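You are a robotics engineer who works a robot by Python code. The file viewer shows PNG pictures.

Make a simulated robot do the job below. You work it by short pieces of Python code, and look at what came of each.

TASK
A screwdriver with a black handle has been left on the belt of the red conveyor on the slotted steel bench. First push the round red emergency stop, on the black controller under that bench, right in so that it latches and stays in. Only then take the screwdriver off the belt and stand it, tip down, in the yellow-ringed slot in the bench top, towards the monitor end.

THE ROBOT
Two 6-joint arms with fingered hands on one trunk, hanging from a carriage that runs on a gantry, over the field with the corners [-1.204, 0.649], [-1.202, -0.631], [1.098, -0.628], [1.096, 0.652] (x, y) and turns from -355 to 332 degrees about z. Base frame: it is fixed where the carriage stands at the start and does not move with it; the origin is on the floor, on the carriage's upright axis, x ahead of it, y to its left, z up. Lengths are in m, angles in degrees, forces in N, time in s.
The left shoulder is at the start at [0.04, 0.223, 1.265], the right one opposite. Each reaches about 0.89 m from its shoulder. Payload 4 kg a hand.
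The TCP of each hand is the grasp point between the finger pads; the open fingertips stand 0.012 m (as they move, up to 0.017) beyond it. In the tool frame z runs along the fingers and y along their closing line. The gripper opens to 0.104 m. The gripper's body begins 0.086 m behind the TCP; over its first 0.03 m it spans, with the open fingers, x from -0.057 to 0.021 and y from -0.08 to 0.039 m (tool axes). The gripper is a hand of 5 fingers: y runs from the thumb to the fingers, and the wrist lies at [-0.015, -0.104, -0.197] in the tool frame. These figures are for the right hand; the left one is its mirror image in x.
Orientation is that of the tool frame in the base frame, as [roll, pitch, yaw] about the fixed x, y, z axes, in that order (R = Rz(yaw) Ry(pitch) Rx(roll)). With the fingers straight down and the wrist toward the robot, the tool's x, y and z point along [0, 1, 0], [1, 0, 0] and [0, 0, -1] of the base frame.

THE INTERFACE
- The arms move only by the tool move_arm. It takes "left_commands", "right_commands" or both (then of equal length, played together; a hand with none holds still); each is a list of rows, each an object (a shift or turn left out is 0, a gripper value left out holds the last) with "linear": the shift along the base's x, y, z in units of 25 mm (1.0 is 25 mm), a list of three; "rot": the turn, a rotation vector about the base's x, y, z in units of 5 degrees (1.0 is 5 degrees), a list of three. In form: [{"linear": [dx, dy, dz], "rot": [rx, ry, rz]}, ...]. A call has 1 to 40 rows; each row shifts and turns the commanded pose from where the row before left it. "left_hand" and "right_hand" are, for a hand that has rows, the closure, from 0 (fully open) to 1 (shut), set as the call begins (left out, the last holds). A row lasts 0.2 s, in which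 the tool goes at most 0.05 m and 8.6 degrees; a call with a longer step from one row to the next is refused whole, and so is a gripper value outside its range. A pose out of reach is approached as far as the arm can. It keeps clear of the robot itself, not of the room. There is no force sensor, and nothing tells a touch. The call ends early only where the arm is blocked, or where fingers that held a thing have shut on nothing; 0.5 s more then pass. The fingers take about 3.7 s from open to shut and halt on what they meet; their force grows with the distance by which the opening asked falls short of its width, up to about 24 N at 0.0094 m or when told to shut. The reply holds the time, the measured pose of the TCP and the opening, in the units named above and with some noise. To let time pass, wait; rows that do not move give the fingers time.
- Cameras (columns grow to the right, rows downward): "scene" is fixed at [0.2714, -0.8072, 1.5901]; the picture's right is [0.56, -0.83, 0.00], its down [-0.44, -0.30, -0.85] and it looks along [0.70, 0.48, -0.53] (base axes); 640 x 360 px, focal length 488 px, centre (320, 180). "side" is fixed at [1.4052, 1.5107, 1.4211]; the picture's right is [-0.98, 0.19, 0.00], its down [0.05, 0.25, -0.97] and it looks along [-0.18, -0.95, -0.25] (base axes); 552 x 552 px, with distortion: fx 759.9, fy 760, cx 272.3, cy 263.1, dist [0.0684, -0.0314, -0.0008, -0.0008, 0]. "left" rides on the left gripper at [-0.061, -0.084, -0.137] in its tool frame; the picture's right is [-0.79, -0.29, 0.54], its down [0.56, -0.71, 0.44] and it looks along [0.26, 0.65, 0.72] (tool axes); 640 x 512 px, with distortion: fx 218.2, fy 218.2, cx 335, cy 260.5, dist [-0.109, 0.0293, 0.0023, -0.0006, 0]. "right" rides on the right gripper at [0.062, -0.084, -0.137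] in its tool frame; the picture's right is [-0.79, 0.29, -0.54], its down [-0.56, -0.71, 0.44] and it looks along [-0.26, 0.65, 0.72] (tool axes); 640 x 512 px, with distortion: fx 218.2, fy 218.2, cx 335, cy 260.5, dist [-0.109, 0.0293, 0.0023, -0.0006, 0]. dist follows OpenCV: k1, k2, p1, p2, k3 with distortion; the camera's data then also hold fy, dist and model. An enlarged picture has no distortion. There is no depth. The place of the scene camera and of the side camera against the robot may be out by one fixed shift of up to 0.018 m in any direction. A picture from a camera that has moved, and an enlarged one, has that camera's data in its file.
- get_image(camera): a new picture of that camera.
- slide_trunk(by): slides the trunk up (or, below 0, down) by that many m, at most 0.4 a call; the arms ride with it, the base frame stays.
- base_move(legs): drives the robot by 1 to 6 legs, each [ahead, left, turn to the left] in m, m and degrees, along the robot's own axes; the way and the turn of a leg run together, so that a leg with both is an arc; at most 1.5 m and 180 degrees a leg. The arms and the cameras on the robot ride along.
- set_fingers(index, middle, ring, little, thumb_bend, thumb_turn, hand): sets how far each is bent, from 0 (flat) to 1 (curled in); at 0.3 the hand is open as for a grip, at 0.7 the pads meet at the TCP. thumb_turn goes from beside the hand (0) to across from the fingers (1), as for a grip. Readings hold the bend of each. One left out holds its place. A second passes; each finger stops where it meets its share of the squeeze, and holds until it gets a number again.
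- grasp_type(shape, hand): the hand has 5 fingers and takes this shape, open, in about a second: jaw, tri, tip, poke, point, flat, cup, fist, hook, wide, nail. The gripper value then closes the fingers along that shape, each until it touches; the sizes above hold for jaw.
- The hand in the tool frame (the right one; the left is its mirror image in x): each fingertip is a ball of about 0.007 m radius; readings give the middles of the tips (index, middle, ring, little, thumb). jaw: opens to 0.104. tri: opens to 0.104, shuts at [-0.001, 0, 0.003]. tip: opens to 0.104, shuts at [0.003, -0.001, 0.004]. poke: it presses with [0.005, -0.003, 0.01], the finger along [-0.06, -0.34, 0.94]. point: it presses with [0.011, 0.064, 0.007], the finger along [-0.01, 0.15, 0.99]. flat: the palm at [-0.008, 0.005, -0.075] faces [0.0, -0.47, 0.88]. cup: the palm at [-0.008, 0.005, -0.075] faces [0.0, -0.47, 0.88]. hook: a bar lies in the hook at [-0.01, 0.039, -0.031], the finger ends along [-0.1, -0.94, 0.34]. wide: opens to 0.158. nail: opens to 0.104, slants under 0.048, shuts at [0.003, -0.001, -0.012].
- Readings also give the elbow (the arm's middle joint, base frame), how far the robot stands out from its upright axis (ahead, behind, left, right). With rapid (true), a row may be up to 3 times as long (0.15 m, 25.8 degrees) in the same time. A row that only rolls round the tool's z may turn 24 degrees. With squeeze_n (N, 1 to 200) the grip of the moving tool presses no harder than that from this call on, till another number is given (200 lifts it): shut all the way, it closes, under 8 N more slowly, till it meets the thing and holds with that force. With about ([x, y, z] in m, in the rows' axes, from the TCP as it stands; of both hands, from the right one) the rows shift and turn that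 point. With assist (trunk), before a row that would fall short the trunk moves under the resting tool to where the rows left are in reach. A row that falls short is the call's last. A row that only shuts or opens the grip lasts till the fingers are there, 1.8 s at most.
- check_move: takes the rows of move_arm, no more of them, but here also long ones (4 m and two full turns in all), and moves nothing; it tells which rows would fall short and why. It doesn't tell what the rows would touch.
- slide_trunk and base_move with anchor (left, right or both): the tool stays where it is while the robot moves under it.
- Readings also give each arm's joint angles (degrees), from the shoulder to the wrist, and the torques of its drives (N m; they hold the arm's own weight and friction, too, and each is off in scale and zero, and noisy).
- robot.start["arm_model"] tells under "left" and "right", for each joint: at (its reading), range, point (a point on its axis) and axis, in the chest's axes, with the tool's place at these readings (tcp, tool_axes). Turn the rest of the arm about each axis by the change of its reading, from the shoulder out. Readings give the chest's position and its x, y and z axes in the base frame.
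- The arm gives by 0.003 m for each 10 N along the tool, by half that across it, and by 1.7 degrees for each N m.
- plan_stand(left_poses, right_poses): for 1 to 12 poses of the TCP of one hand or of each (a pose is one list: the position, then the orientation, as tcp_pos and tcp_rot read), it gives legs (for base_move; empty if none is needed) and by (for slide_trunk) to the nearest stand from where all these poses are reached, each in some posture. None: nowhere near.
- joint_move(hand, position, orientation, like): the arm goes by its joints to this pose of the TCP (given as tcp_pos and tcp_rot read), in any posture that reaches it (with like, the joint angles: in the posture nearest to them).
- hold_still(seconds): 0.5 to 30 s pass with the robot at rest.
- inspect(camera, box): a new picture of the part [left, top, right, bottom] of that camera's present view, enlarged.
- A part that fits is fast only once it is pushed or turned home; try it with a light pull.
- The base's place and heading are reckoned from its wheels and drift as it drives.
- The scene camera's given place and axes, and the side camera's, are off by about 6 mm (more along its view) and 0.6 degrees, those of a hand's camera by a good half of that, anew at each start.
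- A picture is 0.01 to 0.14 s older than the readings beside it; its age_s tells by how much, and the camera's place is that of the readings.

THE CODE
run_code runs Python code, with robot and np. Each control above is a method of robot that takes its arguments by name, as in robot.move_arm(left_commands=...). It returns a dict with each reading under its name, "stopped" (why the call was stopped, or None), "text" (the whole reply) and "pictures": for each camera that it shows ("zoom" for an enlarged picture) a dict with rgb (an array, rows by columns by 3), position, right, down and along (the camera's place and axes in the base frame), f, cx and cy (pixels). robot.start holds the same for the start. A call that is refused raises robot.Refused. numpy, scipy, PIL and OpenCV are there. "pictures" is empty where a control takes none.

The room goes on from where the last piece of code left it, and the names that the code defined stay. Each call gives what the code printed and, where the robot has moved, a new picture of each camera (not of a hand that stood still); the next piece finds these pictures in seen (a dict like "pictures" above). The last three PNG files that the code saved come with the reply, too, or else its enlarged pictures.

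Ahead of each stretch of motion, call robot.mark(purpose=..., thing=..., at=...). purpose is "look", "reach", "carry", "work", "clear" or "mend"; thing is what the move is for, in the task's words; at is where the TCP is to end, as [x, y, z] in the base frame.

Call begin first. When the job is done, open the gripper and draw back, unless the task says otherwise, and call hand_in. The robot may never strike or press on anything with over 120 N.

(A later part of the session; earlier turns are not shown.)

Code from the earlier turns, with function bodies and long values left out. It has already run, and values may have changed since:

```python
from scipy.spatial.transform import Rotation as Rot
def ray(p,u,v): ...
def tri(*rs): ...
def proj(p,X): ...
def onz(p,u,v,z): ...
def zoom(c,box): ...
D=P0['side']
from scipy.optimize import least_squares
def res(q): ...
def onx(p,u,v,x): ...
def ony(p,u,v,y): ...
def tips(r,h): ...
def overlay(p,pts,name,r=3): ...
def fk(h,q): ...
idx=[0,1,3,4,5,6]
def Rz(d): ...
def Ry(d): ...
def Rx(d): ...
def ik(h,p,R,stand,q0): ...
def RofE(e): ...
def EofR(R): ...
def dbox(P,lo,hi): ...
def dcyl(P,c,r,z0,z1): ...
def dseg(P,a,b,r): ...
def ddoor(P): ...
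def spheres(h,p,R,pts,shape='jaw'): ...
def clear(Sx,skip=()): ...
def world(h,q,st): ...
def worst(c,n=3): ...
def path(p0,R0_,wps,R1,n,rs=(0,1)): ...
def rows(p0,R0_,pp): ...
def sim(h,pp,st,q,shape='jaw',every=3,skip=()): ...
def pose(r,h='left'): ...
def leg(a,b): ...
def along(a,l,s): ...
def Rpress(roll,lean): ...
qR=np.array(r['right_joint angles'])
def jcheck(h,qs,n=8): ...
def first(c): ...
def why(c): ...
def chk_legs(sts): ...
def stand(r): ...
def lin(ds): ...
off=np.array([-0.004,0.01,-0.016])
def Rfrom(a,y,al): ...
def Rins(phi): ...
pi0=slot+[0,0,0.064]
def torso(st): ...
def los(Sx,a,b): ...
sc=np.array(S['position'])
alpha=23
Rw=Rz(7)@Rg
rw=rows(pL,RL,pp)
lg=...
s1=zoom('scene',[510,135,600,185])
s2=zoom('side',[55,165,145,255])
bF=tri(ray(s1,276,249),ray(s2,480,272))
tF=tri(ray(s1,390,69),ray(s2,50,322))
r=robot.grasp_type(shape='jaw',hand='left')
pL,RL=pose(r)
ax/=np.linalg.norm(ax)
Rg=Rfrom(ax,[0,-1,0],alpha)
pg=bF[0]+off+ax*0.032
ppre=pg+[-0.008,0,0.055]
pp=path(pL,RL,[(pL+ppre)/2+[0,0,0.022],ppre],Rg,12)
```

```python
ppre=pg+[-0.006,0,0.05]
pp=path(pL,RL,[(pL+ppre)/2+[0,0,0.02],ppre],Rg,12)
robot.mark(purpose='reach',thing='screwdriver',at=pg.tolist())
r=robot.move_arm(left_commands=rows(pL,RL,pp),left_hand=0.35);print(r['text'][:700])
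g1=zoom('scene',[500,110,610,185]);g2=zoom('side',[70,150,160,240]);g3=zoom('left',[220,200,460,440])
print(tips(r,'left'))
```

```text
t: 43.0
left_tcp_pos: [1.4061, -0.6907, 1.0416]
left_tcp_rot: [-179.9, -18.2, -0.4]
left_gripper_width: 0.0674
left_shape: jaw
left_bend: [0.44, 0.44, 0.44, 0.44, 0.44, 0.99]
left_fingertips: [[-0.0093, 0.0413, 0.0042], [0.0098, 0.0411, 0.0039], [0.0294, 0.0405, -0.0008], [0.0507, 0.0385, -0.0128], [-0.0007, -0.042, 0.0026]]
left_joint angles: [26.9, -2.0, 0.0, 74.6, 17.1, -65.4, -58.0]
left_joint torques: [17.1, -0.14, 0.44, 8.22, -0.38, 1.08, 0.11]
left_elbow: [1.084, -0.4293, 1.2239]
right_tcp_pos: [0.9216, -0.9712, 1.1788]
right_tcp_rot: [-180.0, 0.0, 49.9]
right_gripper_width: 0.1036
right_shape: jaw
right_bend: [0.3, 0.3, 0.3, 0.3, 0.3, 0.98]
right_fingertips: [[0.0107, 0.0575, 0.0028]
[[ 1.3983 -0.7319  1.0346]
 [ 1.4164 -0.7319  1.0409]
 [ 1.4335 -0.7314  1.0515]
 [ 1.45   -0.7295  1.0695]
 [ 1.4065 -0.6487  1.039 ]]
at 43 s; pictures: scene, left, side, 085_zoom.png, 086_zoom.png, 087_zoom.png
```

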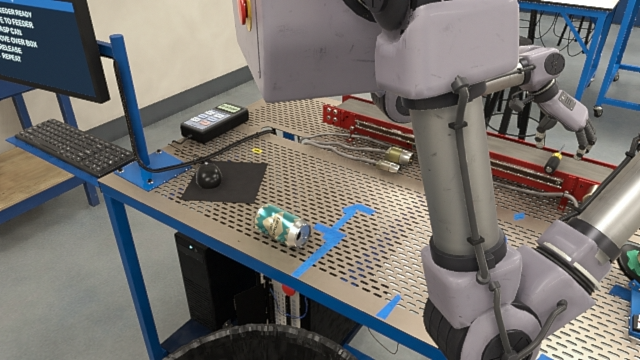

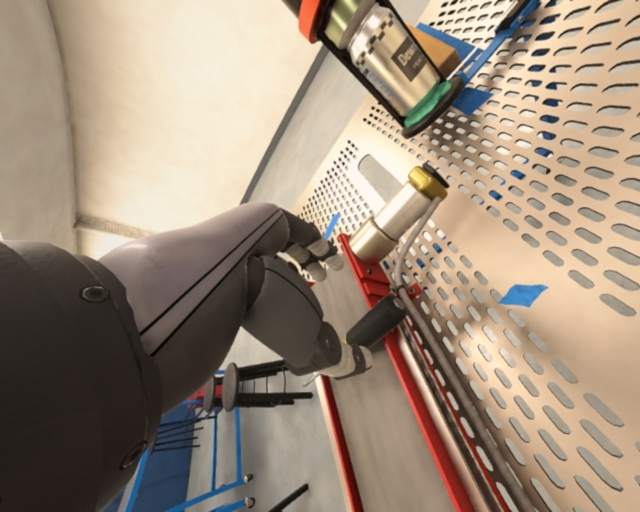

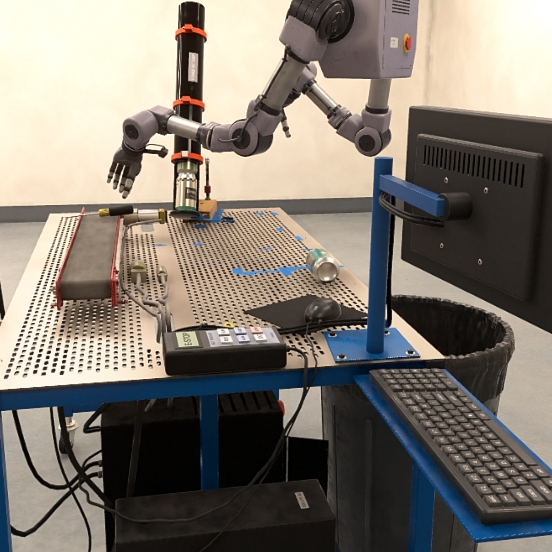

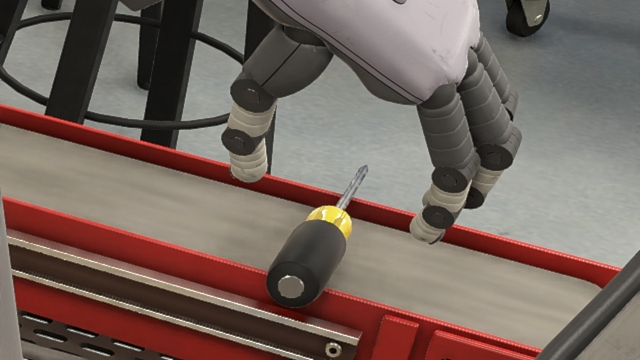

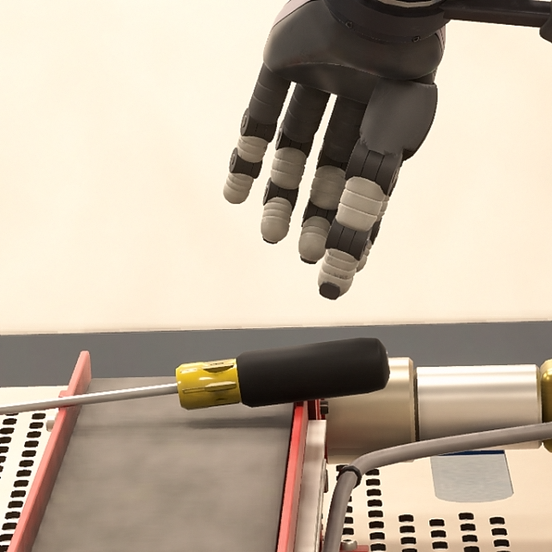

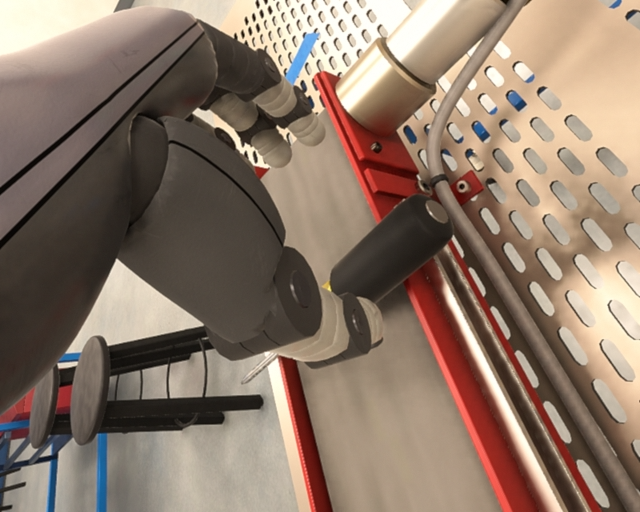

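```python
T=tips(r,'left')
ob=[(g1,4,(248,166)),(g1,0,(426,228)),(g2,4,(334,282)),(g2,1,(311,248)),(g2,2,(274,228)),(g2,3,(236,190))]
def f(o): return np.concatenate([proj(p,T[i]-o)[0]-uv for p,i,uv in ob])
s=least_squares(f,off);print(s.x,np.round(s.fun,1));off2=s.x
print('butt',bF[0]+off2,'hand cam',proj(g3,bF[0]+off2),proj(g3,tF[0]+off2),proj(g3,T))
print('tri hand+side butt',tri(ray(g3,436,211),(np.array(D['position'])+off2,ray(s2,480,272)[1])))
print('tri hand+side tip',tri(ray(g3,241,383),(np.array(D['position'])+off2,ray(s2,50,322)[1])))
print('rail',ony(g2,300,402,-0.699)+off2,ony(g2,318,421,-0.64)+off2)
```

```text
[-0.0003  0.0147 -0.0184] [ 1.3 -2.3  0.9 -3.4  0.5 -0.2  1.1  1.7  0.3  1.   0.9  2.9]
butt [ 1.3834 -0.6841  0.9927] hand cam [[432.0125 208.3556]] [[235.714  381.2852]] [[304.7424 129.4551]
 [272.3502 152.1059]
 [234.6605 171.6605]
 [183.64   190.1632]
 [352.2771 319.0442]]
tri hand+side butt (array([ 1.383 , -0.6821,  0.9932]), [0.0008, 0.0008])
tri hand+side tip (array([ 1.58  , -0.6836,  0.9747]), [0.0024, 0.0024])
rail [ 1.4254 -0.6843  0.9763] [ 1.4172 -0.6253  0.9785]
at 43 s; pictures: none, as the robot has not moved
```

```python
buttR=np.array([1.3833,-0.6835,0.9929]);pg=buttR+ax*0.031
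pL,RL=pose(r)
pp=path(pL,RL,[pg+[-0.002,-0.001,0.02],pg],Rg,6)
robot.mark(purpose='reach',thing='screwdriver',at=pg.tolist())
r=robot.move_arm(left_commands=rows(pL,RL,pp));print(r['stopped'],r['left_tcp_pos'],pg)
r=robot.move_arm(left_commands=[{'linear':[0,0,0]}]*2,left_hand=1.0);print(r['text'][:560])
g1=zoom('scene',[500,110,610,185]);g2=zoom('side',[65,160,155,250]);g3=zoom('left',[220,200,460,440])
```

```text
None [1.4144, -0.6826, 0.9917] [ 1.4142 -0.6837  0.9902]
t: 47.3
left_tcp_pos: [1.4143, -0.6825, 0.9912]
left_tcp_rot: [179.8, -17.9, -0.3]
left_gripper_width: 0.0152
left_shape: jaw
left_bend: [0.65, 0.64, 0.67, 0.69, 0.6, 1.0]
left_fingertips: [[-0.0069, 0.0135, 0.0043], [0.0099, 0.0149, 0.0045], [0.027, 0.0103, 0.0009], [0.0458, 0.0103, -0.0113], [-0.0004, -0.0185, 0.0037]]
left_joint angles: [27.6, -0.3, 0.0, 64.6, 21.2, -56.9, -62.1]
left_joint torques: [17.02, 0.07, 0.52, 8.13, -0.42, 0.86, 0.16]
left_elbow: [1.0897, -0.4195, 1.2238]
right_tcp_pos: [0.9216, -0.9713, 1.1789]
right_tcp_rot: [-180.0, 0.0, 4
at 47 s; pictures: scene, left, side, 091_zoom.png, 092_zoom.png, 093_zoom.png
```

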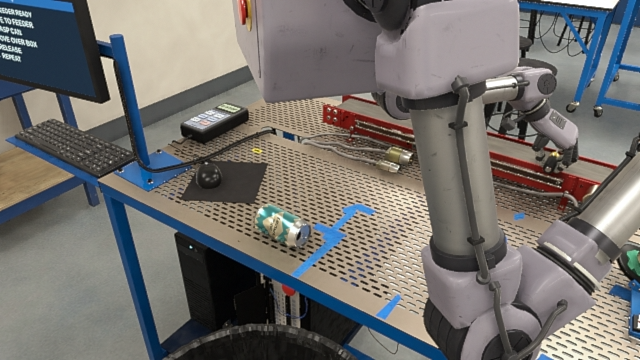

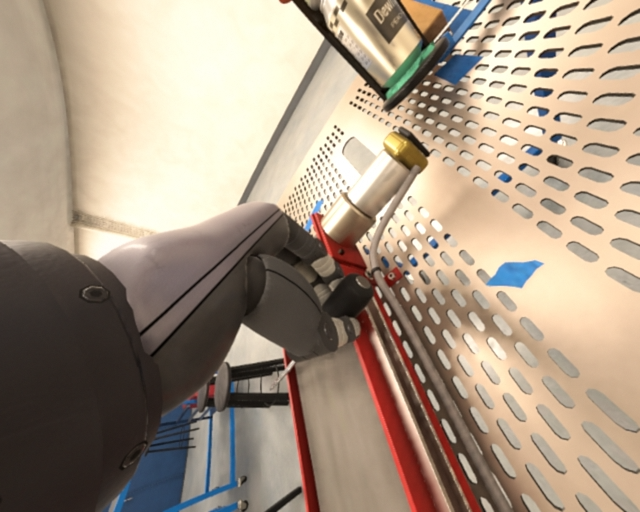

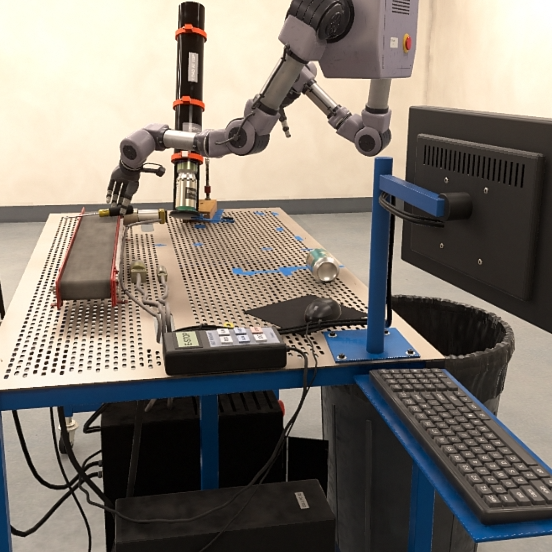

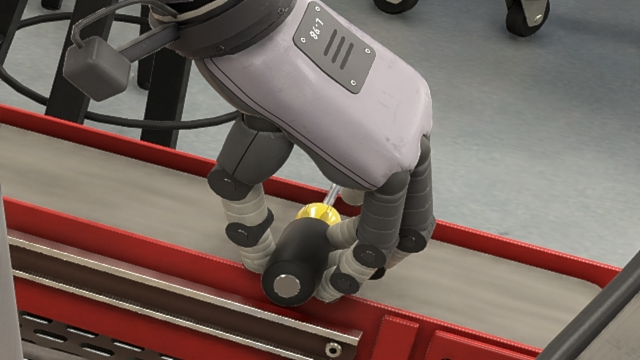

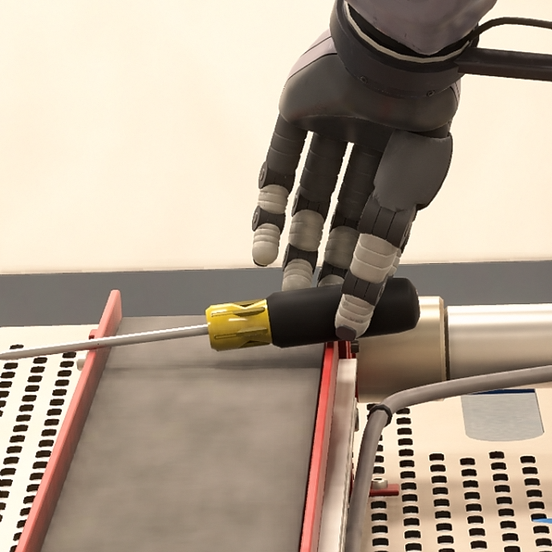

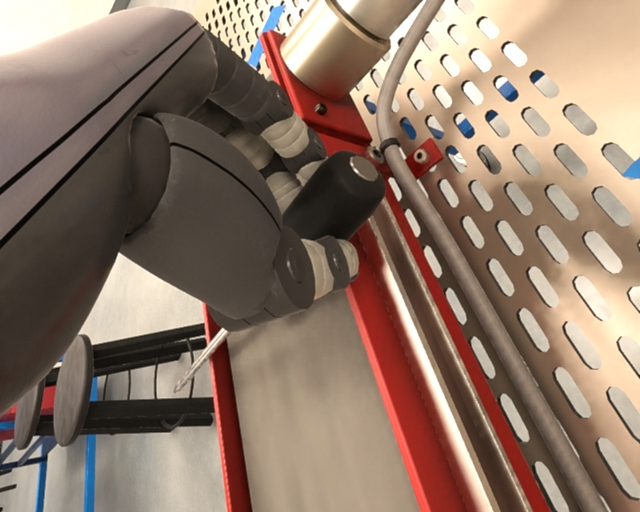

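```python
robot.mark(purpose='carry',thing='screwdriver',at=pi0.tolist())
r=robot.move_arm(left_commands=lin([[0,0,0.003],[0,0,0.006],[0,0,0.009],[-0.001,0.002,0.012],[-0.002,0.005,0.012],[-0.003,0.008,0.008]]));print(r['text'][:460])
g1=zoom('scene',[500,100,610,175]);g2=zoom('side',[55,150,145,240]);g3=zoom('left',[220,200,460,440])
```

```text
t: 48.8
left_tcp_pos: [1.4081, -0.6676, 1.0418]
left_tcp_rot: [179.8, -17.8, -0.3]
left_gripper_width: 0.0146
left_shape: jaw
left_bend: [0.65, 0.64, 0.68, 0.69, 0.6, 1.0]
left_fingertips: [[-0.0069, 0.0135, 0.0043], [0.0099, 0.0149, 0.0045], [0.027, 0.0103, 0.0009], [0.0458, 0.0103, -0.0113], [-0.0004, -0.0185, 0.0037]]
left_joint angles: [24.6, 0.6, 0.0, 78.3, 20.2, -67.0, -58.1]
left_joint torques: [17.63, 0.87, 0.13, 8.23, -0.3, 1.03, 0.14]
left_elbow:
at 49 s; pictures: scene, left, side, 096_zoom.png, 097_zoom.png, 098_zoom.png
```

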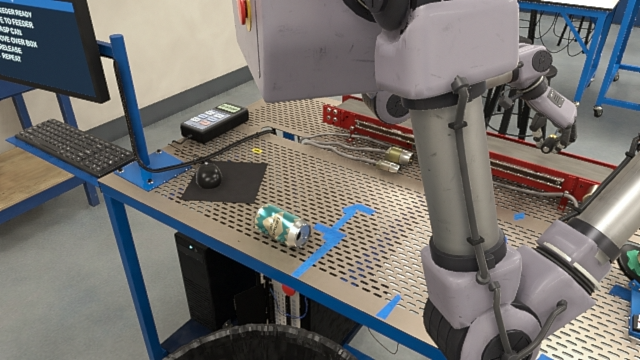

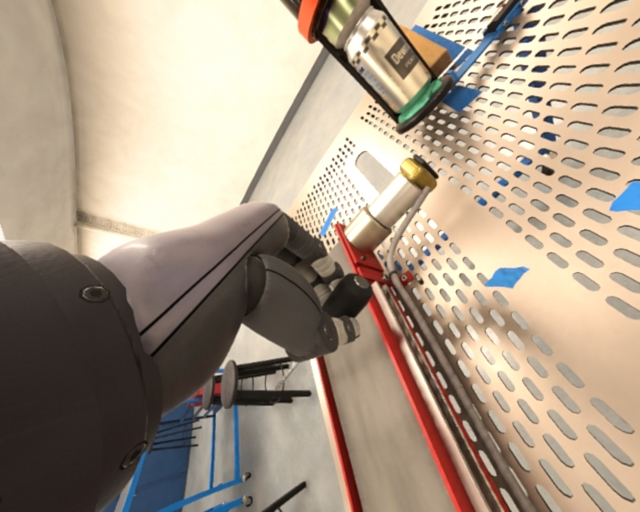

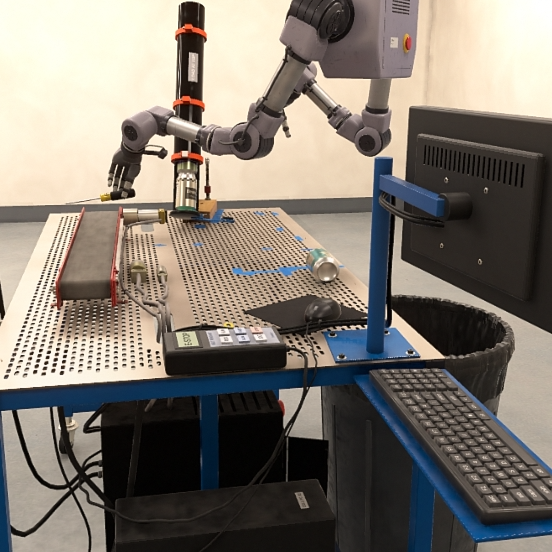

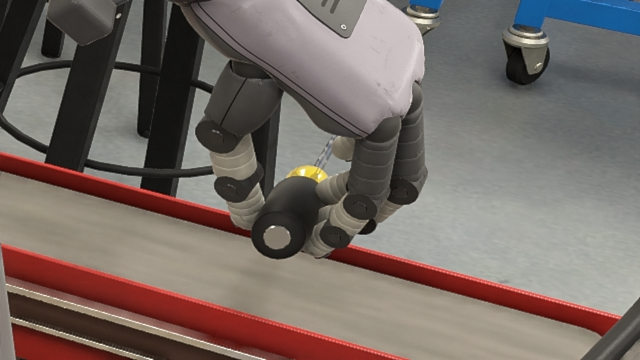

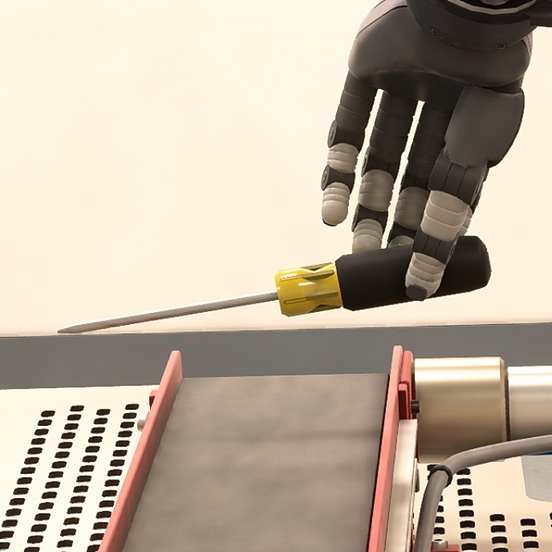

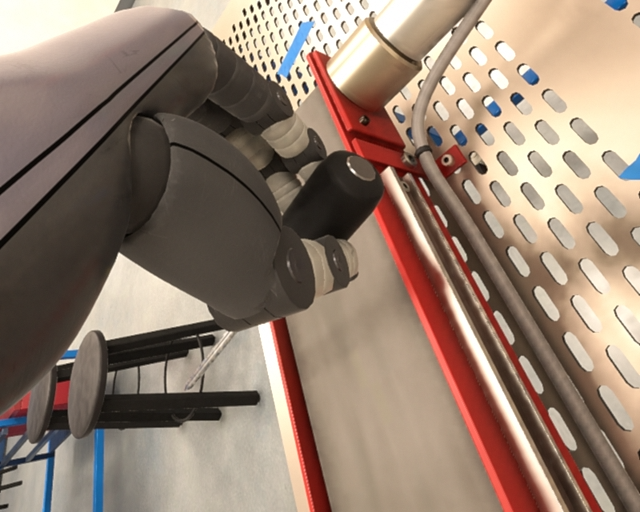

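```python
def sh(rr,o): return (rr[0]+o,rr[1])
pL,RL=pose(r)
bW=tri(sh(ray(g1,276,237),off2),sh(ray(g2,489,260),off2),ray(g3,360-4,167-3))
tW=tri(sh(ray(g2,57,332),off2),ray(g3,185-5,390-2))
print(bW,tW,np.linalg.norm(bW[0]-tW[0]))
bT=RL.T@(bW[0]-pL);tT=RL.T@(tW[0]-pL);aT=(tT-bT)/np.linalg.norm(tT-bT);print(bT,tT,aT)
def Rins2(phi,aT):
    y=np.array([0,1.,0]);y=y-aT*(aT@y);y/=np.linalg.norm(y)
    A=np.array([aT,y,np.cross(aT,y)]).T;yw=Rz(phi)@[0,1,0];aw=np.array([0,0,-1.])
    return np.array([aw,yw,np.cross(aw,yw)]).T@A.T
slot=np.array([1.2155,0.058,0.907])+[-0.002,0.011,-0.016]
for st in ([0.54,-0.3,-40,1.515],[0.56,-0.26,-40,1.515],[0.56,-0.24,-45,1.515],[0.55,-0.2,-40,1.515]):
  for phi in (-25,-12):
    Ri=Rins2(phi,aT);p1=slot+[0,0,0.025]-Ri@tT;p0_=slot+[0,0,-0.1]-Ri@tT
    q,e,pts=ik('left',p0_,Ri,st,[-10,30,0,60,-70,-45,-140]);q1,e1,pts1=ik('left',p1,Ri,st,q)
    SR=spheres('right',*world('right',qR,st))
    print(st,phi,np.round(q[idx]),np.round(q1[idx]),round(e+e1,3),'los R %.2f L %.2f'%(los(SR,sc,slot),los(spheres('left',p1,Ri,pts1,'hold'),sc,slot)),worst(clear(spheres('left',p0_,Ri,pts,'hold')),2))
```

```text
(array([ 1.3768, -0.6677,  1.0447]), [0.0012, 0.0006, 0.0008]) (array([ 1.5736, -0.6632,  1.0181]), [0.0005, 0.0005]) 0.19864592117285307
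[-0.0289  0.0003 -0.0123] [ 0.1503 -0.0055  0.0731] [ 0.9025 -0.0293  0.4298]
[0.54, -0.3, -40, 1.515] -25 [ -23.   40.   46.  -93.  -33. -119.] [ -51.   59.   81.  -52.  -48. -138.] 0.0 los R 0.04 L 0.14 [('bench', 0.016), ('mouse', 0.035)]
[0.54, -0.3, -40, 1.515] -12 [ -20.   35.   51.  -70.  -41. -142.] [ -43.   52.   86.  -39.  -58. -155.] 0.0 los R 0.04 L 0.11 [('bench', 0.016), ('mouse', 0.037)]
[0.56, -0.26, -40, 1.515] -25 [ -26.   36.   55.  -85.  -36. -131.] [ -50.   55.   88.  -51.  -52. -147.] 0.0 los R 0.05 L 0.14 [('bench', 0.016), ('mouse', 0.035)]
[0.56, -0.26, -40, 1.515] -12 [ -22.   31.   58.  -68.  -46. -149.] [ -41.   47.   92.  -41.  -63. -162.] 0.0 los R 0.05 L 0.11 [('bench', 0.016), ('mouse', 0.037)]
[0.56, -0.24, -45, 1.515] -25 [ -31.   36.   57.  -79.  -41. -132.] [ -56.   56.   90.  -48.  -58. -142.] 0.0 los R 0.07 L 0.14 [('bench', 0.016), ('mouse', 0.035)]
[0.56, -0.24, -45, 1.515] -12 [ -27.   31.   61.  -63.  -50. -148.] [ -47.   49.   94.  -39.  -68. -156.] 0.0 los R 0.07 L 0.11 [('bench', 0.016), ('mouse', 0.037)]
[0.55, -0.2, -40, 1.515] -25 [ -21.   31.   58.  -81.  -38. -144.] [ -39.   46.   91.  -49.  -52. -164.] 0.0 los R 0.05 L 0.14 [('bench', 0.016), ('mouse', 0.035)]
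[0.55, -0.2, -40, 1.515] -12 [ -16.   26.   60.  -68.  -49. -157.] [ -30.   38.   92.  -46.  -63. -172.] 0.029 los R 0.05 L 0.11 [('bench', 0.016), ('mouse', 0.037)]
at 49 s; pictures: none, as the robot has not moved
```

```python
stI=[0.555,-0.255,-41,1.515];phi=-22
robot.mark(purpose='carry',thing='screwdriver',at=(slot+[0,0,0.067]).tolist())
r=robot.base_move(legs=[leg(stand(r),stI)]);print(r['stopped'],r.get('cut short'),stand(r),r['left_tcp_pos'],r['left_bend'])
g3=zoom('left',[220,200,460,440])
pL,RL=pose(r);Ri=Rins2(phi,aT);p1=slot+[0,0,0.025]-Ri@tT
pp=path(pL,RL,[pL*0.5+p1*0.5+[0.012,0,0.035],p1],Ri,24,(0,0.97))
rw=rows(pL,RL,pp);print(max(np.linalg.norm(x['rot'])*5 for x in rw),max(np.linalg.norm(x['linear'])*25 for x in rw))
q=sim('left',pp,stand(r),r['left_joint angles'],'hold',2)
print(np.array([p+R@tT for p,R in pp])[::2])
print(robot.check_move(left_commands=rw)['text'])
```

```text
None None [0.5561, -0.2553, -41.51363404691517, 1.5149] [1.18, -0.4941, 1.0411] [0.65, 0.64, 0.68, 0.69, 0.6, 1.0]
11.60502338436853 31.242889485378573
0 [ 1.1812 -0.4842  1.0437] [ 23.   2.  81.  22. -67. -57.] 0.0 [('bench', 0.135), ('can', 0.188), ('conv', 0.188)]
2 [ 1.1848 -0.4543  1.0515] [ 18.   6.  88.  26. -66. -52.] 0.0 [('bench', 0.144), ('can', 0.178), ('conv', 0.187)]
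4 [ 1.1897 -0.4132  1.062 ] [ 11.  13.  96.  31. -60. -42.] 0.0 [('bench', 0.153), ('can', 0.176), ('conv', 0.187)]
6 [ 1.1954 -0.3632  1.0737] [  1.  21. 103.  34. -47. -25.] 0.0 [('bench', 0.161), ('can', 0.185), ('conv', 0.188)]
8 [ 1.2011 -0.3068  1.085 ] [-10.  29. 106.  26. -28.   3.] 0.0 [('bench', 0.17), ('pole', 0.183), ('conv', 0.189)]
10 [ 1.2061 -0.2463  1.094 ] [-21.  43.  90. -83.  -7. 141.] 0.0 [('pole', 0.109), ('monitor', 0.138), ('bench', 0.177)]
12 [ 1.2097 -0.1841  1.0987] [-29.  45.  91. -82. -25. 162.] 0.0 [('pole', 0.101), ('monitor', 0.112), ('bench', 0.182)]
14 [ 1.2117 -0.1227  1.0989] [-34.  44.  92. -73. -39. 172.] 0.007 [('pole', 0.1), ('monitor', 0.101), ('can', 0.179)]
16 [ 1.2126 -0.065   1.0961] [-36.  43.  96. -57. -50. 172.] 0.083 [('monitor', 0.097), ('pole', 0.107), ('bench', 0.166)]
18 [ 1.2128 -0.0135  1.0919] [-37.  44.  98. -44. -60. 172.] 0.182 [('monitor', 0.094), ('pole', 0.106), ('bench', 0.155)]
20 [1.2127 0.029  1.0877] [-37.  45.  98. -36. -68. 172.] 0.284 [('monitor', 0.092), ('pole', 0.101), ('pendant', 0.138)]
22 [1.2126 0.0599 1.0844] [-37.  47.  97. -31. -71. 172.] 0.363 [('monitor', 0.089), ('pole', 0.092), ('pendant', 0.117)]
23 [1.2125 0.0701 1.0833] [-38.  47.  96. -31. -71. 172.] 0.387 [('monitor', 0.087), ('pole', 0.088), ('pendant', 0.111)]
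[[ 1.3466 -0.4808  1.0192]
 [ 1.3493 -0.4403  1.0243]
 [ 1.3505 -0.3814  1.0285]
 [ 1.3464 -0.308   1.0278]
 [ 1.3329 -0.2283  1.0184]
 [ 1.3088 -0.154   0.9996]
 [ 1.2789 -0.0945  0.9756]
 [ 1.2512 -0.0513  0.9529]
 [ 1.2315 -0.0188  0.9365]
 [ 1.2205  0.0093  0.9264]
 [ 1.2153  0.0353  0.9206]
 [ 1.2136  0.0587  0.9171]]
left hand would fall short: row 11, 16, 17, 18, 19, 20, 21, 22, 23, 24 (row 11: the arm can't take that pose from this posture; short by 0.006 m and 2.0 degrees; another posture of the arm reaches the last pose; with assist the robot looks for a place from which the rows are in reach)
left fingertips at the last pose, as now bent (base frame): [[1.225, 0.081, 1.089], [1.219, 0.085, 1.073], [1.207, 0.085, 1.06], [1.19, 0.092, 1.048], [1.209, 0.052, 1.082]]
at 51 s; pictures: scene, right, left, side, 101_zoom.png
```

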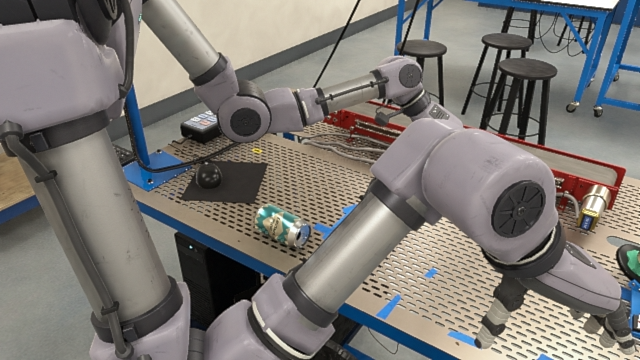

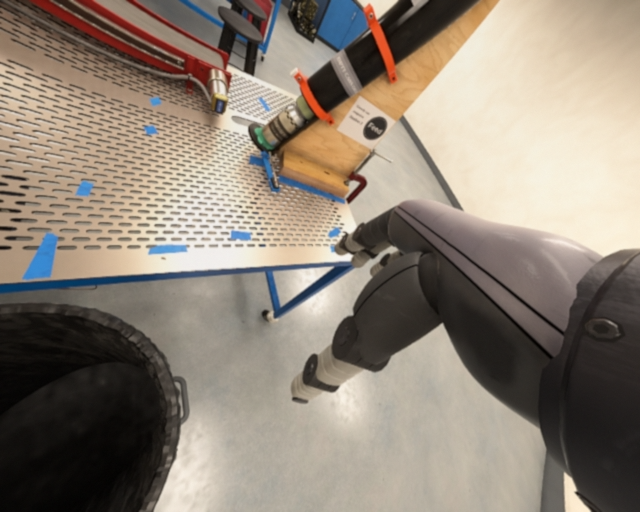

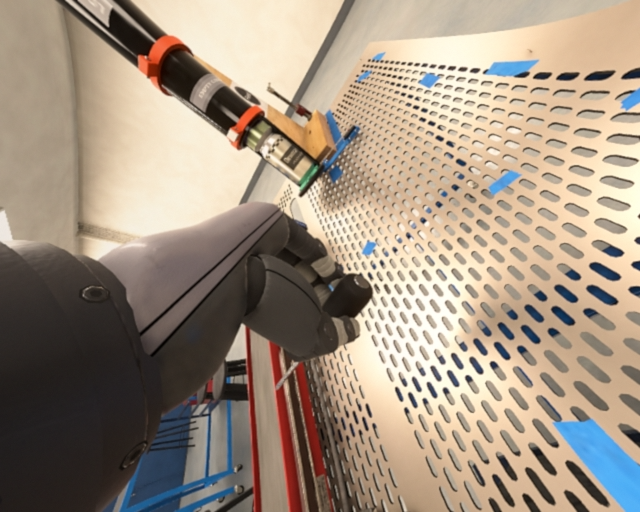

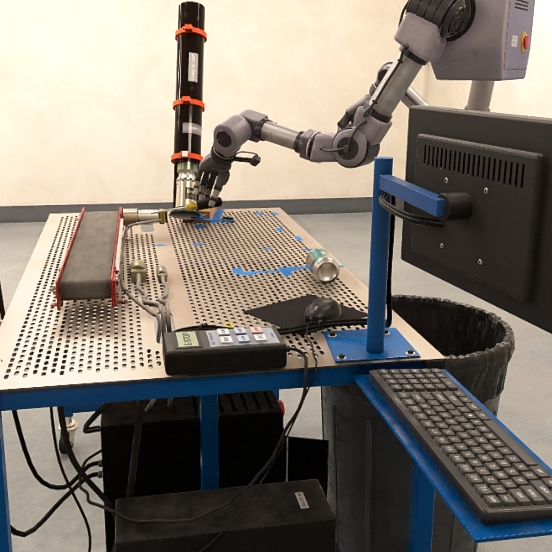

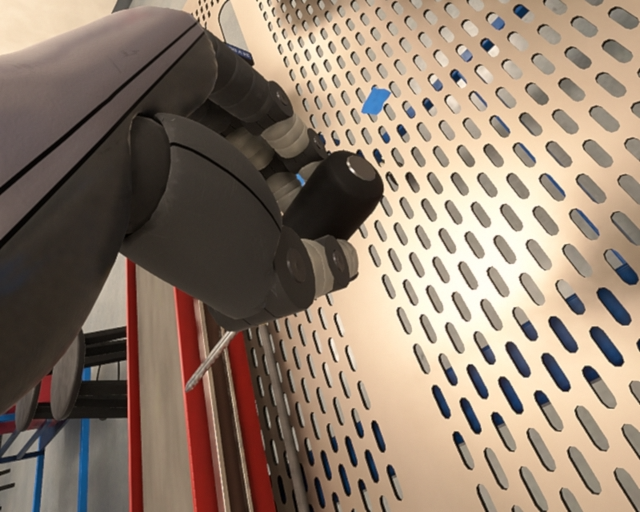

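```python
st=stand(r);qa=np.array(r['left_joint angles'])
print('angle',np.degrees(Rot.from_matrix(Ri@RL.T).magnitude()))
phi=-17;Ri=Rins2(phi,aT);p1=slot+[0,0,0.025]-Ri@tT
qb,e,_=ik('left',p1,Ri,st,[-45,50,0,88,-50,-55,-150]);print(qb,e)
n=34
pp0=path(pL,RL,[pL*0.5+p1*0.5+[0.012,0,0.045],p1],RL,n)
t=np.linspace(0,1,n+1)[1:];ss=0.35*t+0.65*(3*t**2-2*t**3)
rv=Rot.from_matrix(Ri@RL.T).as_rotvec();a_=np.linalg.norm(rv);rv2=rv/a_*(a_-2*np.pi)
cands={'long':[(p,Rot.from_rotvec(rv2*s).as_matrix()@RL) for (p,_),s in zip(pp0,ss)],
       'joint':[(p,world('left',qa*(1-s)+qb*s,st)[1]) for (p,_),s in zip(pp0,ss)]}
for k,pp in cands.items():
    rw=rows(pL,RL,pp);print(k,max(np.linalg.norm(x['rot'])*5 for x in rw),sum(np.linalg.norm(x['rot'])*5 for x in rw))
    q=sim('left',pp,st,qa,'hold',3)
    TP=np.array([p+R@tT for p,R in pp]);print(TP[::3]);print(worst(clear(np.c_[TP,np.full(n,0.003)])))
    print(robot.check_move(left_commands=rw)['text'][:200])
```

```text
angle 163.56818001925214
[ -45.8682   50.6252    0.       90.7334  -43.2183  -59.6208 -155.213 ] 1.8238613492695395e-09
long 7.502813070915705 192.68855523998369
0 [ 1.1808 -0.4875  1.0432] [ 25.   1.  79.  21. -69. -60.] 0.0 [('bench', 0.133), ('conv', 0.189), ('can', 0.192)]
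3 [ 1.1844 -0.4576  1.0527] [ 26.   3.  81.  21. -78. -67.] 0.0 [('bench', 0.14), ('conv', 0.193), ('can', 0.194)]
6 [ 1.1896 -0.4149  1.0658] [ 27.   6.  82.  20. -90. -77.] 0.0 [('bench', 0.15), ('can', 0.198), ('conv', 0.2)]
9 [ 1.1955 -0.3621  1.0806] [  28.    8.   84.   15. -102.  -92.] 0.0 [('bench', 0.162), ('can', 0.201), ('conv', 0.207)]
12 [ 1.2015 -0.3022  1.0946] [  26.    9.   86.    6. -111. -111.] 0.0 [('bench', 0.175), ('can', 0.197), ('conv', 0.212)]
15 [ 1.2066 -0.2379  1.1048] [  21.   10.   90.   -6. -114. -133.] 0.0 [('bench', 0.18), ('can', 0.185), ('conv', 0.214)]
18 [ 1.2101 -0.172   1.1087] [  12.   14.   95.  -17. -111. -153.] 0.0 [('bench', 0.176), ('can', 0.18), ('conv', 0.214)]
21 [ 1.2119 -0.1076  1.1065] [  -1.   20.  100.  -23. -101. -167.] 0.0 [('bench', 0.165), ('can', 0.175), ('conv', 0.213)]
24 [ 1.2126 -0.048   1.1007] [ -15.   29.  103.  -26.  -88. -172.] 0.0 [('bench', 0.154), ('mouse', 0.177), ('pole', 0.178)]
27 [1.2127 0.0036 1.0937] [ -29.   38.  101.  -30.  -75. -169.] 0.0 [('monitor', 0.125), ('pole', 0.13), ('bench', 0.147)]
30 [1.2125 0.044  1.0874] [ -40.   46.   96.  -37.  -65. -162.] 0.0 [('monitor', 0.083), ('pole', 0.091), ('pendant', 0.133)]
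33 [1.2124 0.07   1.0833] [ -46.   51.   91.  -43.  -60. -155.] 0.0 [('pole', 0.064), ('monitor', 0.066), ('pendant', 0.113)]
[[ 1.3464 -0.4915  1.0199]
 [ 1.3485 -0.4814  1.0306]
 [ 1.3469 -0.4662  1.0414]
 [ 1.3376 -0.4436  1.047 ]
 [ 1.3193 -0.4091  1.0431]
 [ 1.2935 -0.3584  1.0281]
 [ 1.265  -0.2901  1.0037]
 [ 1.2398 -0.2079  0.9756]
 [ 1.2224 -0.1208  0.9504]
 [ 1.2139 -0.0393  0.932 ]
 [ 1.2122  0.0264  0.9211]
 [ 1.2135  0.069   0.916 ]]
[('bench', 0.018), ('conv', 0.061), ('pendant', 0.118)]
every row is in reach
left fingertips at the last pose, as now bent (base frame): [[1.224, 0.082, 1.089], [1.217, 0.086, 1.073], [1.206, 0.084, 1.06], [1.188, 0.09, 1.048], [1.211, 0.052, 1.082]]
joint 8.041272566393614 200.69184737275918
0 [ 1.1808 -0.4875  1.0432] [ 24.   0.  79.  18. -68. -59.] 0.0 [('bench', 0.133), ('conv', 0.189), ('can', 0.191)]
3 [ 1.1844 -0.4576  1.0527] [ 23.   0.  83.  11. -73. -62.] 0.0 [('bench', 0.139), ('can', 0.189), ('conv', 0.194)]
6 [ 1.1896 -0.4149  1.0658] [ 21.  -0.  87.   2. -80. -70.] 0.0 [('bench', 0.148), ('can', 0.186), ('conv', 0.198)]
9 [ 1.1955 -0.3621  1.0806] [ 19.  -0.  91.  -8. -86. -82.] 0.0 [('bench', 0.158), ('can', 0.183), ('conv', 0.201)]
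12 [ 1.2015 -0.3022  1.0946] [ 16.   1.  93. -18. -90. -98.] 0.0 [('bench', 0.169), ('can', 0.178), ('conv', 0.203)]
15 [ 1.2066 -0.2379  1.1048] [  10.    4.   96.  -26.  -90. -116.] 0.0 [('can', 0.166), ('bench', 0.172), ('conv', 0.204)]
18 [ 1.2101 -0.172   1.1087] [   2.   10.   99.  -32.  -88. -133.] 0.0 [('can', 0.152), ('bench', 0.158), ('conv', 0.204)]
21 [ 1.2119 -0.1076  1.1065] [  -9.   18.  101.  -34.  -82. -146.] 0.0 [('bench', 0.145), ('can', 0.168), ('conv', 0.203)]
24 [ 1.2126 -0.048   1.1007] [ -21.   28.  100.  -35.  -75. -154.] 0.0 [('bench', 0.14), ('mouse', 0.173), ('pole', 0.181)]
27 [1.2127 0.0036 1.0937] [ -31.   38.   98.  -37.  -68. -157.] 0.0 [('monitor', 0.12), ('pole', 0.134), ('bench', 0.141)]
30 [1.2125 0.044  1.0874] [ -40.   46.   94.  -40.  -63. -157.] 0.0 [('monitor', 0.083), ('pole', 0.09), ('pendant', 0.13)]
33 [1.2124 0.07   1.0833] [ -46.   51.   91.  -43.  -60. -155.] 0.0 [('pole', 0.064), ('monitor', 0.066), ('pendant', 0.113)]
[[ 1.3468 -0.4876  1.0225]
 [ 1.3515 -0.463   1.0452]
 [ 1.3555 -0.434   1.0731]
 [ 1.3562 -0.4056  1.0966]
 [ 1.3505 -0.3774  1.1049]
 [ 1.3362 -0.3427  1.0906]
 [ 1.3129 -0.2926  1.0551]
 [ 1.2841 -0.2229  1.0092]
 [ 1.2558 -0.1389  0.9671]
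 [ 1.2336 -0.053   0.9377]
 [ 1.2199  0.0202  0.922 ]
 [ 1.2135  0.069   0.916 ]]
[('bench', 0.018), ('conv', 0.062), ('pendant', 0.118)]
every row is in reach
left fingertips at the last pose, as now bent (base frame): [[1.224, 0.082, 1.089], [1.217, 0.086, 1.073], [1.206, 0.084, 1.06], [1.188, 0.09, 1.048], [1.211, 0.052, 1.082]]
at 51 s; pictures: scene, side
```

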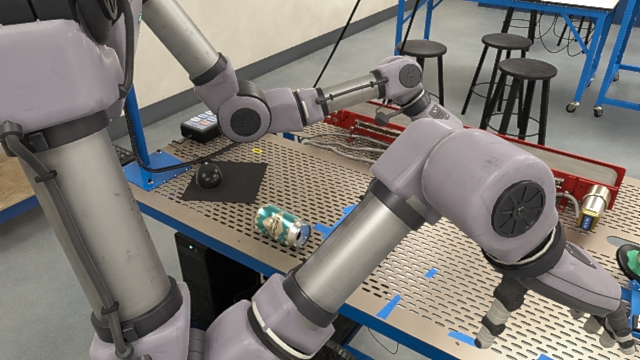

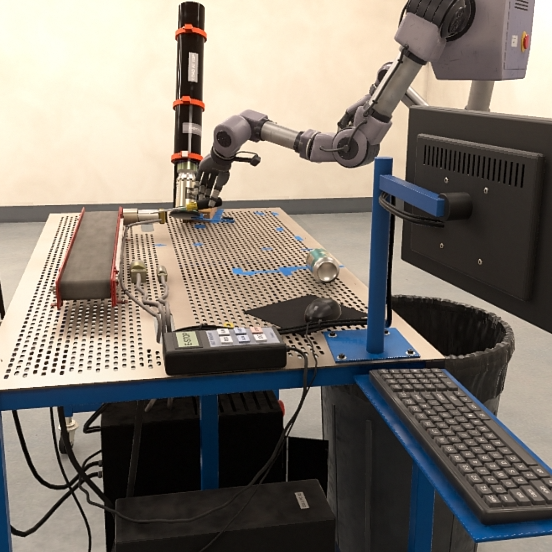

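```python
phi=-14;Ri=Rins2(phi,aT);p1=slot+[0,0,0.022]-Ri@tT
qb,e,pts=ik('left',p1,Ri,st,qb);print(qb,e,pts[3],pts[5])
pp0=path(pL,RL,[pL*0.5+p1*0.5+[0.012,0,0.042],p1],RL,n)
pp=[(p,world('left',qa*(1-s)+qb*s,st)[1]) for (p,_),s in zip(pp0,ss)];pp[-1]=(p1,Ri)
rw=rows(pL,RL,pp);c=robot.check_move(left_commands=rw);print(max(np.linalg.norm(x['rot'])*5 for x in rw),c['text'][:30])
if first(c) is None:
    robot.mark(purpose='carry',thing='screwdriver',at=(slot+[0,0,0.067]).tolist())
    r=robot.move_arm(left_commands=rw);print(r['text'][:520],p1,EofR(Ri))
    h1=zoom('scene',[205,75,325,165]);h2=zoom('side',[175,225,285,335]);h3=zoom('left',[220,330,360,450])
```

```text
[ -43.0836   48.1399    0.       90.7105  -41.9903  -61.6443 -158.4767] 6.555850700814795e-13 [0.8028 0.1664 1.3265] [1.0075 0.0113 1.1485]
7.9353674112267525 every row is in reach
left fin
t: 58.2
left_tcp_pos: [1.2141, 0.0706, 1.0795]
left_tcp_rot: [176.3, 64.5, 162.8]
left_gripper_width: 0.0149
left_shape: jaw
left_bend: [0.65, 0.65, 0.68, 0.69, 0.6, 1.0]
left_fingertips: [[-0.0069, 0.0135, 0.0043], [0.01, 0.0136, 0.004], [0.0267, 0.0104, -0.0001], [0.0458, 0.0103, -0.0113], [-0.0004, -0.0185, 0.0037]]
left_joint angles: [-42.6, 47.9, 0.0, 90.6, -41.8, -61.7, -158.9]
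left_joint torques: [-1.03, 10.34, 0.28, 3.34, -0.83, -0.53, 0.09]
left_elbow: [0.8005, 0.1652, 1.327]
right_tcp_pos: [0.6879, -0.783 [1.2124 0.07   1.0803] [176.1064  64.4827 162.4852]
at 58 s; pictures: scene, left, side, 109_zoom.png, 110_zoom.png, 111_zoom.png
```

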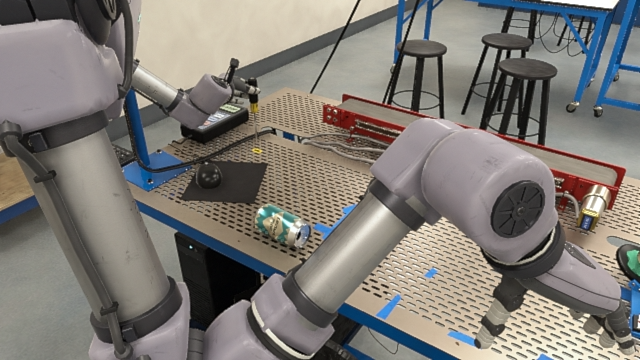

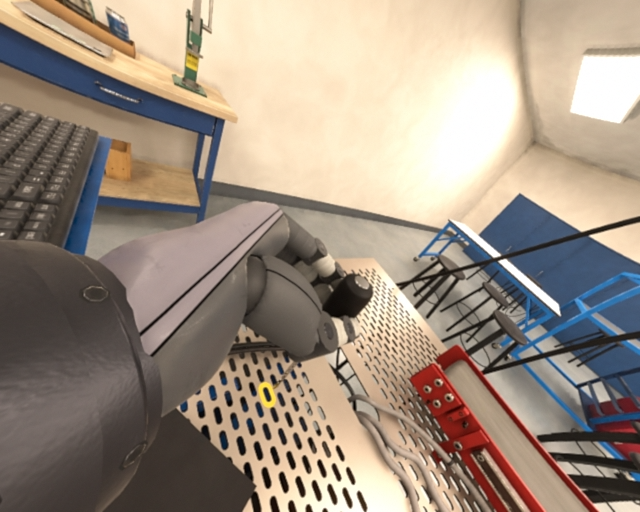

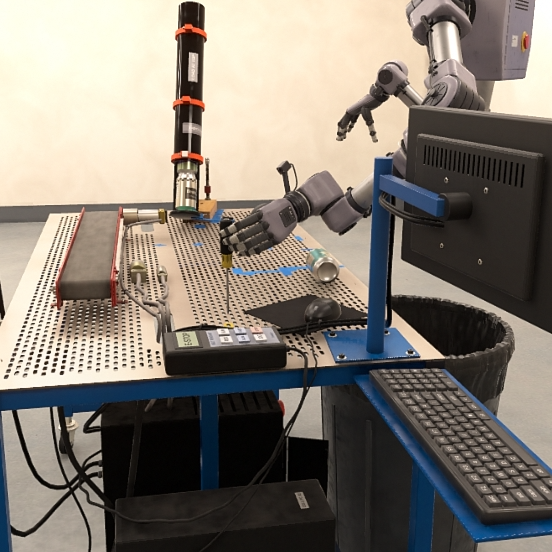

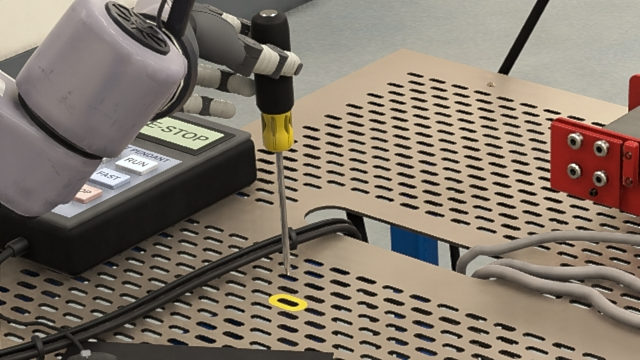

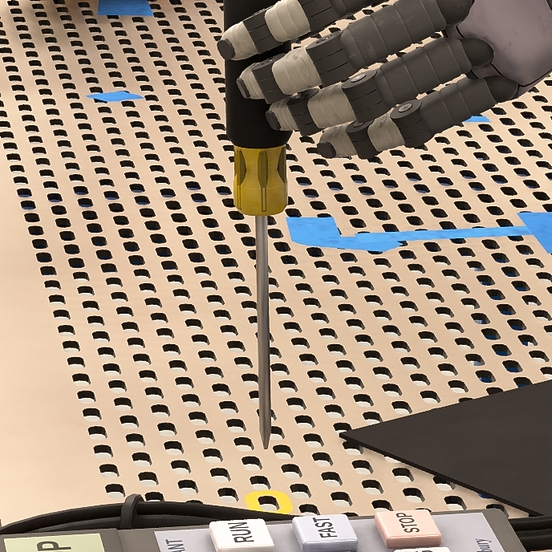

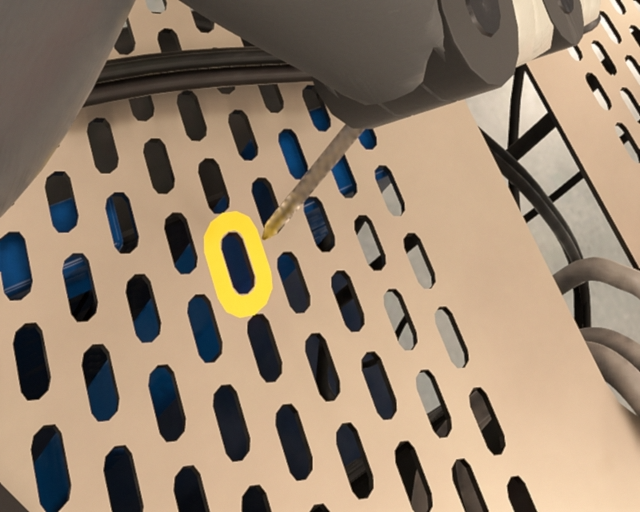

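```python
sF=tri(ray(h1,288,302),ray(h2,268.5,502));tF2=tri(ray(h1,288,277),ray(h2,266,450));cF=tri(ray(h1,278.5,146),ray(h2,262,210))
print(sF,tF2,cF);print('tip-slot',tF2[0]-sF[0],'axis',(cF[0]-tF2[0])/np.linalg.norm(cF[0]-tF2[0]),np.linalg.norm(cF[0]-tF2[0]))
pL,RL=pose(r);print(pL+RL@tT,RL@aT)
o3=pL+RL@tT-tF2[0];print(o3)
print('hand cam',proj(h3,tF2[0]+o3),proj(h3,sF[0]+o3),'seen',(264,238),(238,263))
print('butt pred',proj(h1,tF2[0]+[0,0,0.1985]),'seen',(268,14))
k1=zoom('scene',[237,133,277,157]);k2=zoom('side',[208,298,248,338])
```

```text
(array([1.2137, 0.0569, 0.9076]), [0.0012, 0.0012]) (array([1.2139, 0.0549, 0.929 ]), [0.0009, 0.0009]) (array([1.2149, 0.0562, 1.0306]), [0.002, 0.002])
tip-slot [ 0.0002 -0.002   0.0214] axis [0.0099 0.013  0.9999] 0.10167457271401946
[1.2152 0.0694 0.9123] [-0.0001 -0.0015 -1.    ]
[ 0.0013  0.0145 -0.0167]
hand cam [[262.5116 229.6485]] [[239.1568 249.64  ]] seen (264, 238) (238, 263)
butt pred [[267.1162  16.9237]] seen (268, 14)
at 58 s; pictures: 113_zoom.png, 114_zoom.png
```

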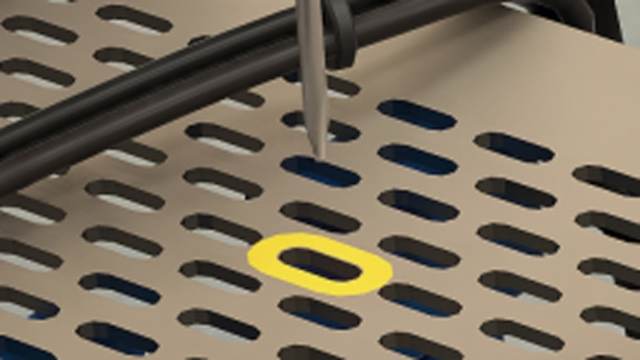

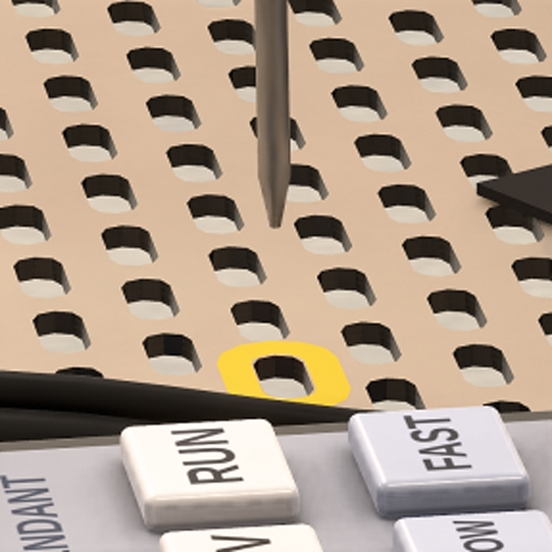

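```python
d=tri(ray(k1,319,160),ray(k2,276,228))[0]-tri(ray(k1,320,264),ray(k2,284,377))[0];print(d)
robot.mark(purpose='carry',thing='screwdriver',at=(pL+[0,0,-0.1215]).tolist())
z_top=pL[2]
r=robot.move_arm(left_commands=lin([[-d[0]/2,0.0005,-0.004],[-d[0]/2,0.0005,-0.006]]+[[0,0,-0.006]]*6));print(r['stopped'],r['left_tcp_pos'],r['left_bend'])
h1=zoom('scene',[205,75,325,165]);h2=zoom('side',[175,225,285,335]);h3=zoom('left',[220,330,360,450])
```

```text
[ 0.0007 -0.0011  0.0229]
None [1.212, 0.0722, 1.0347] [0.65, 0.65, 0.68, 0.69, 0.6, 1.0]
at 60 s; pictures: scene, left, side, 116_zoom.png, 117_zoom.png, 118_zoom.png
```

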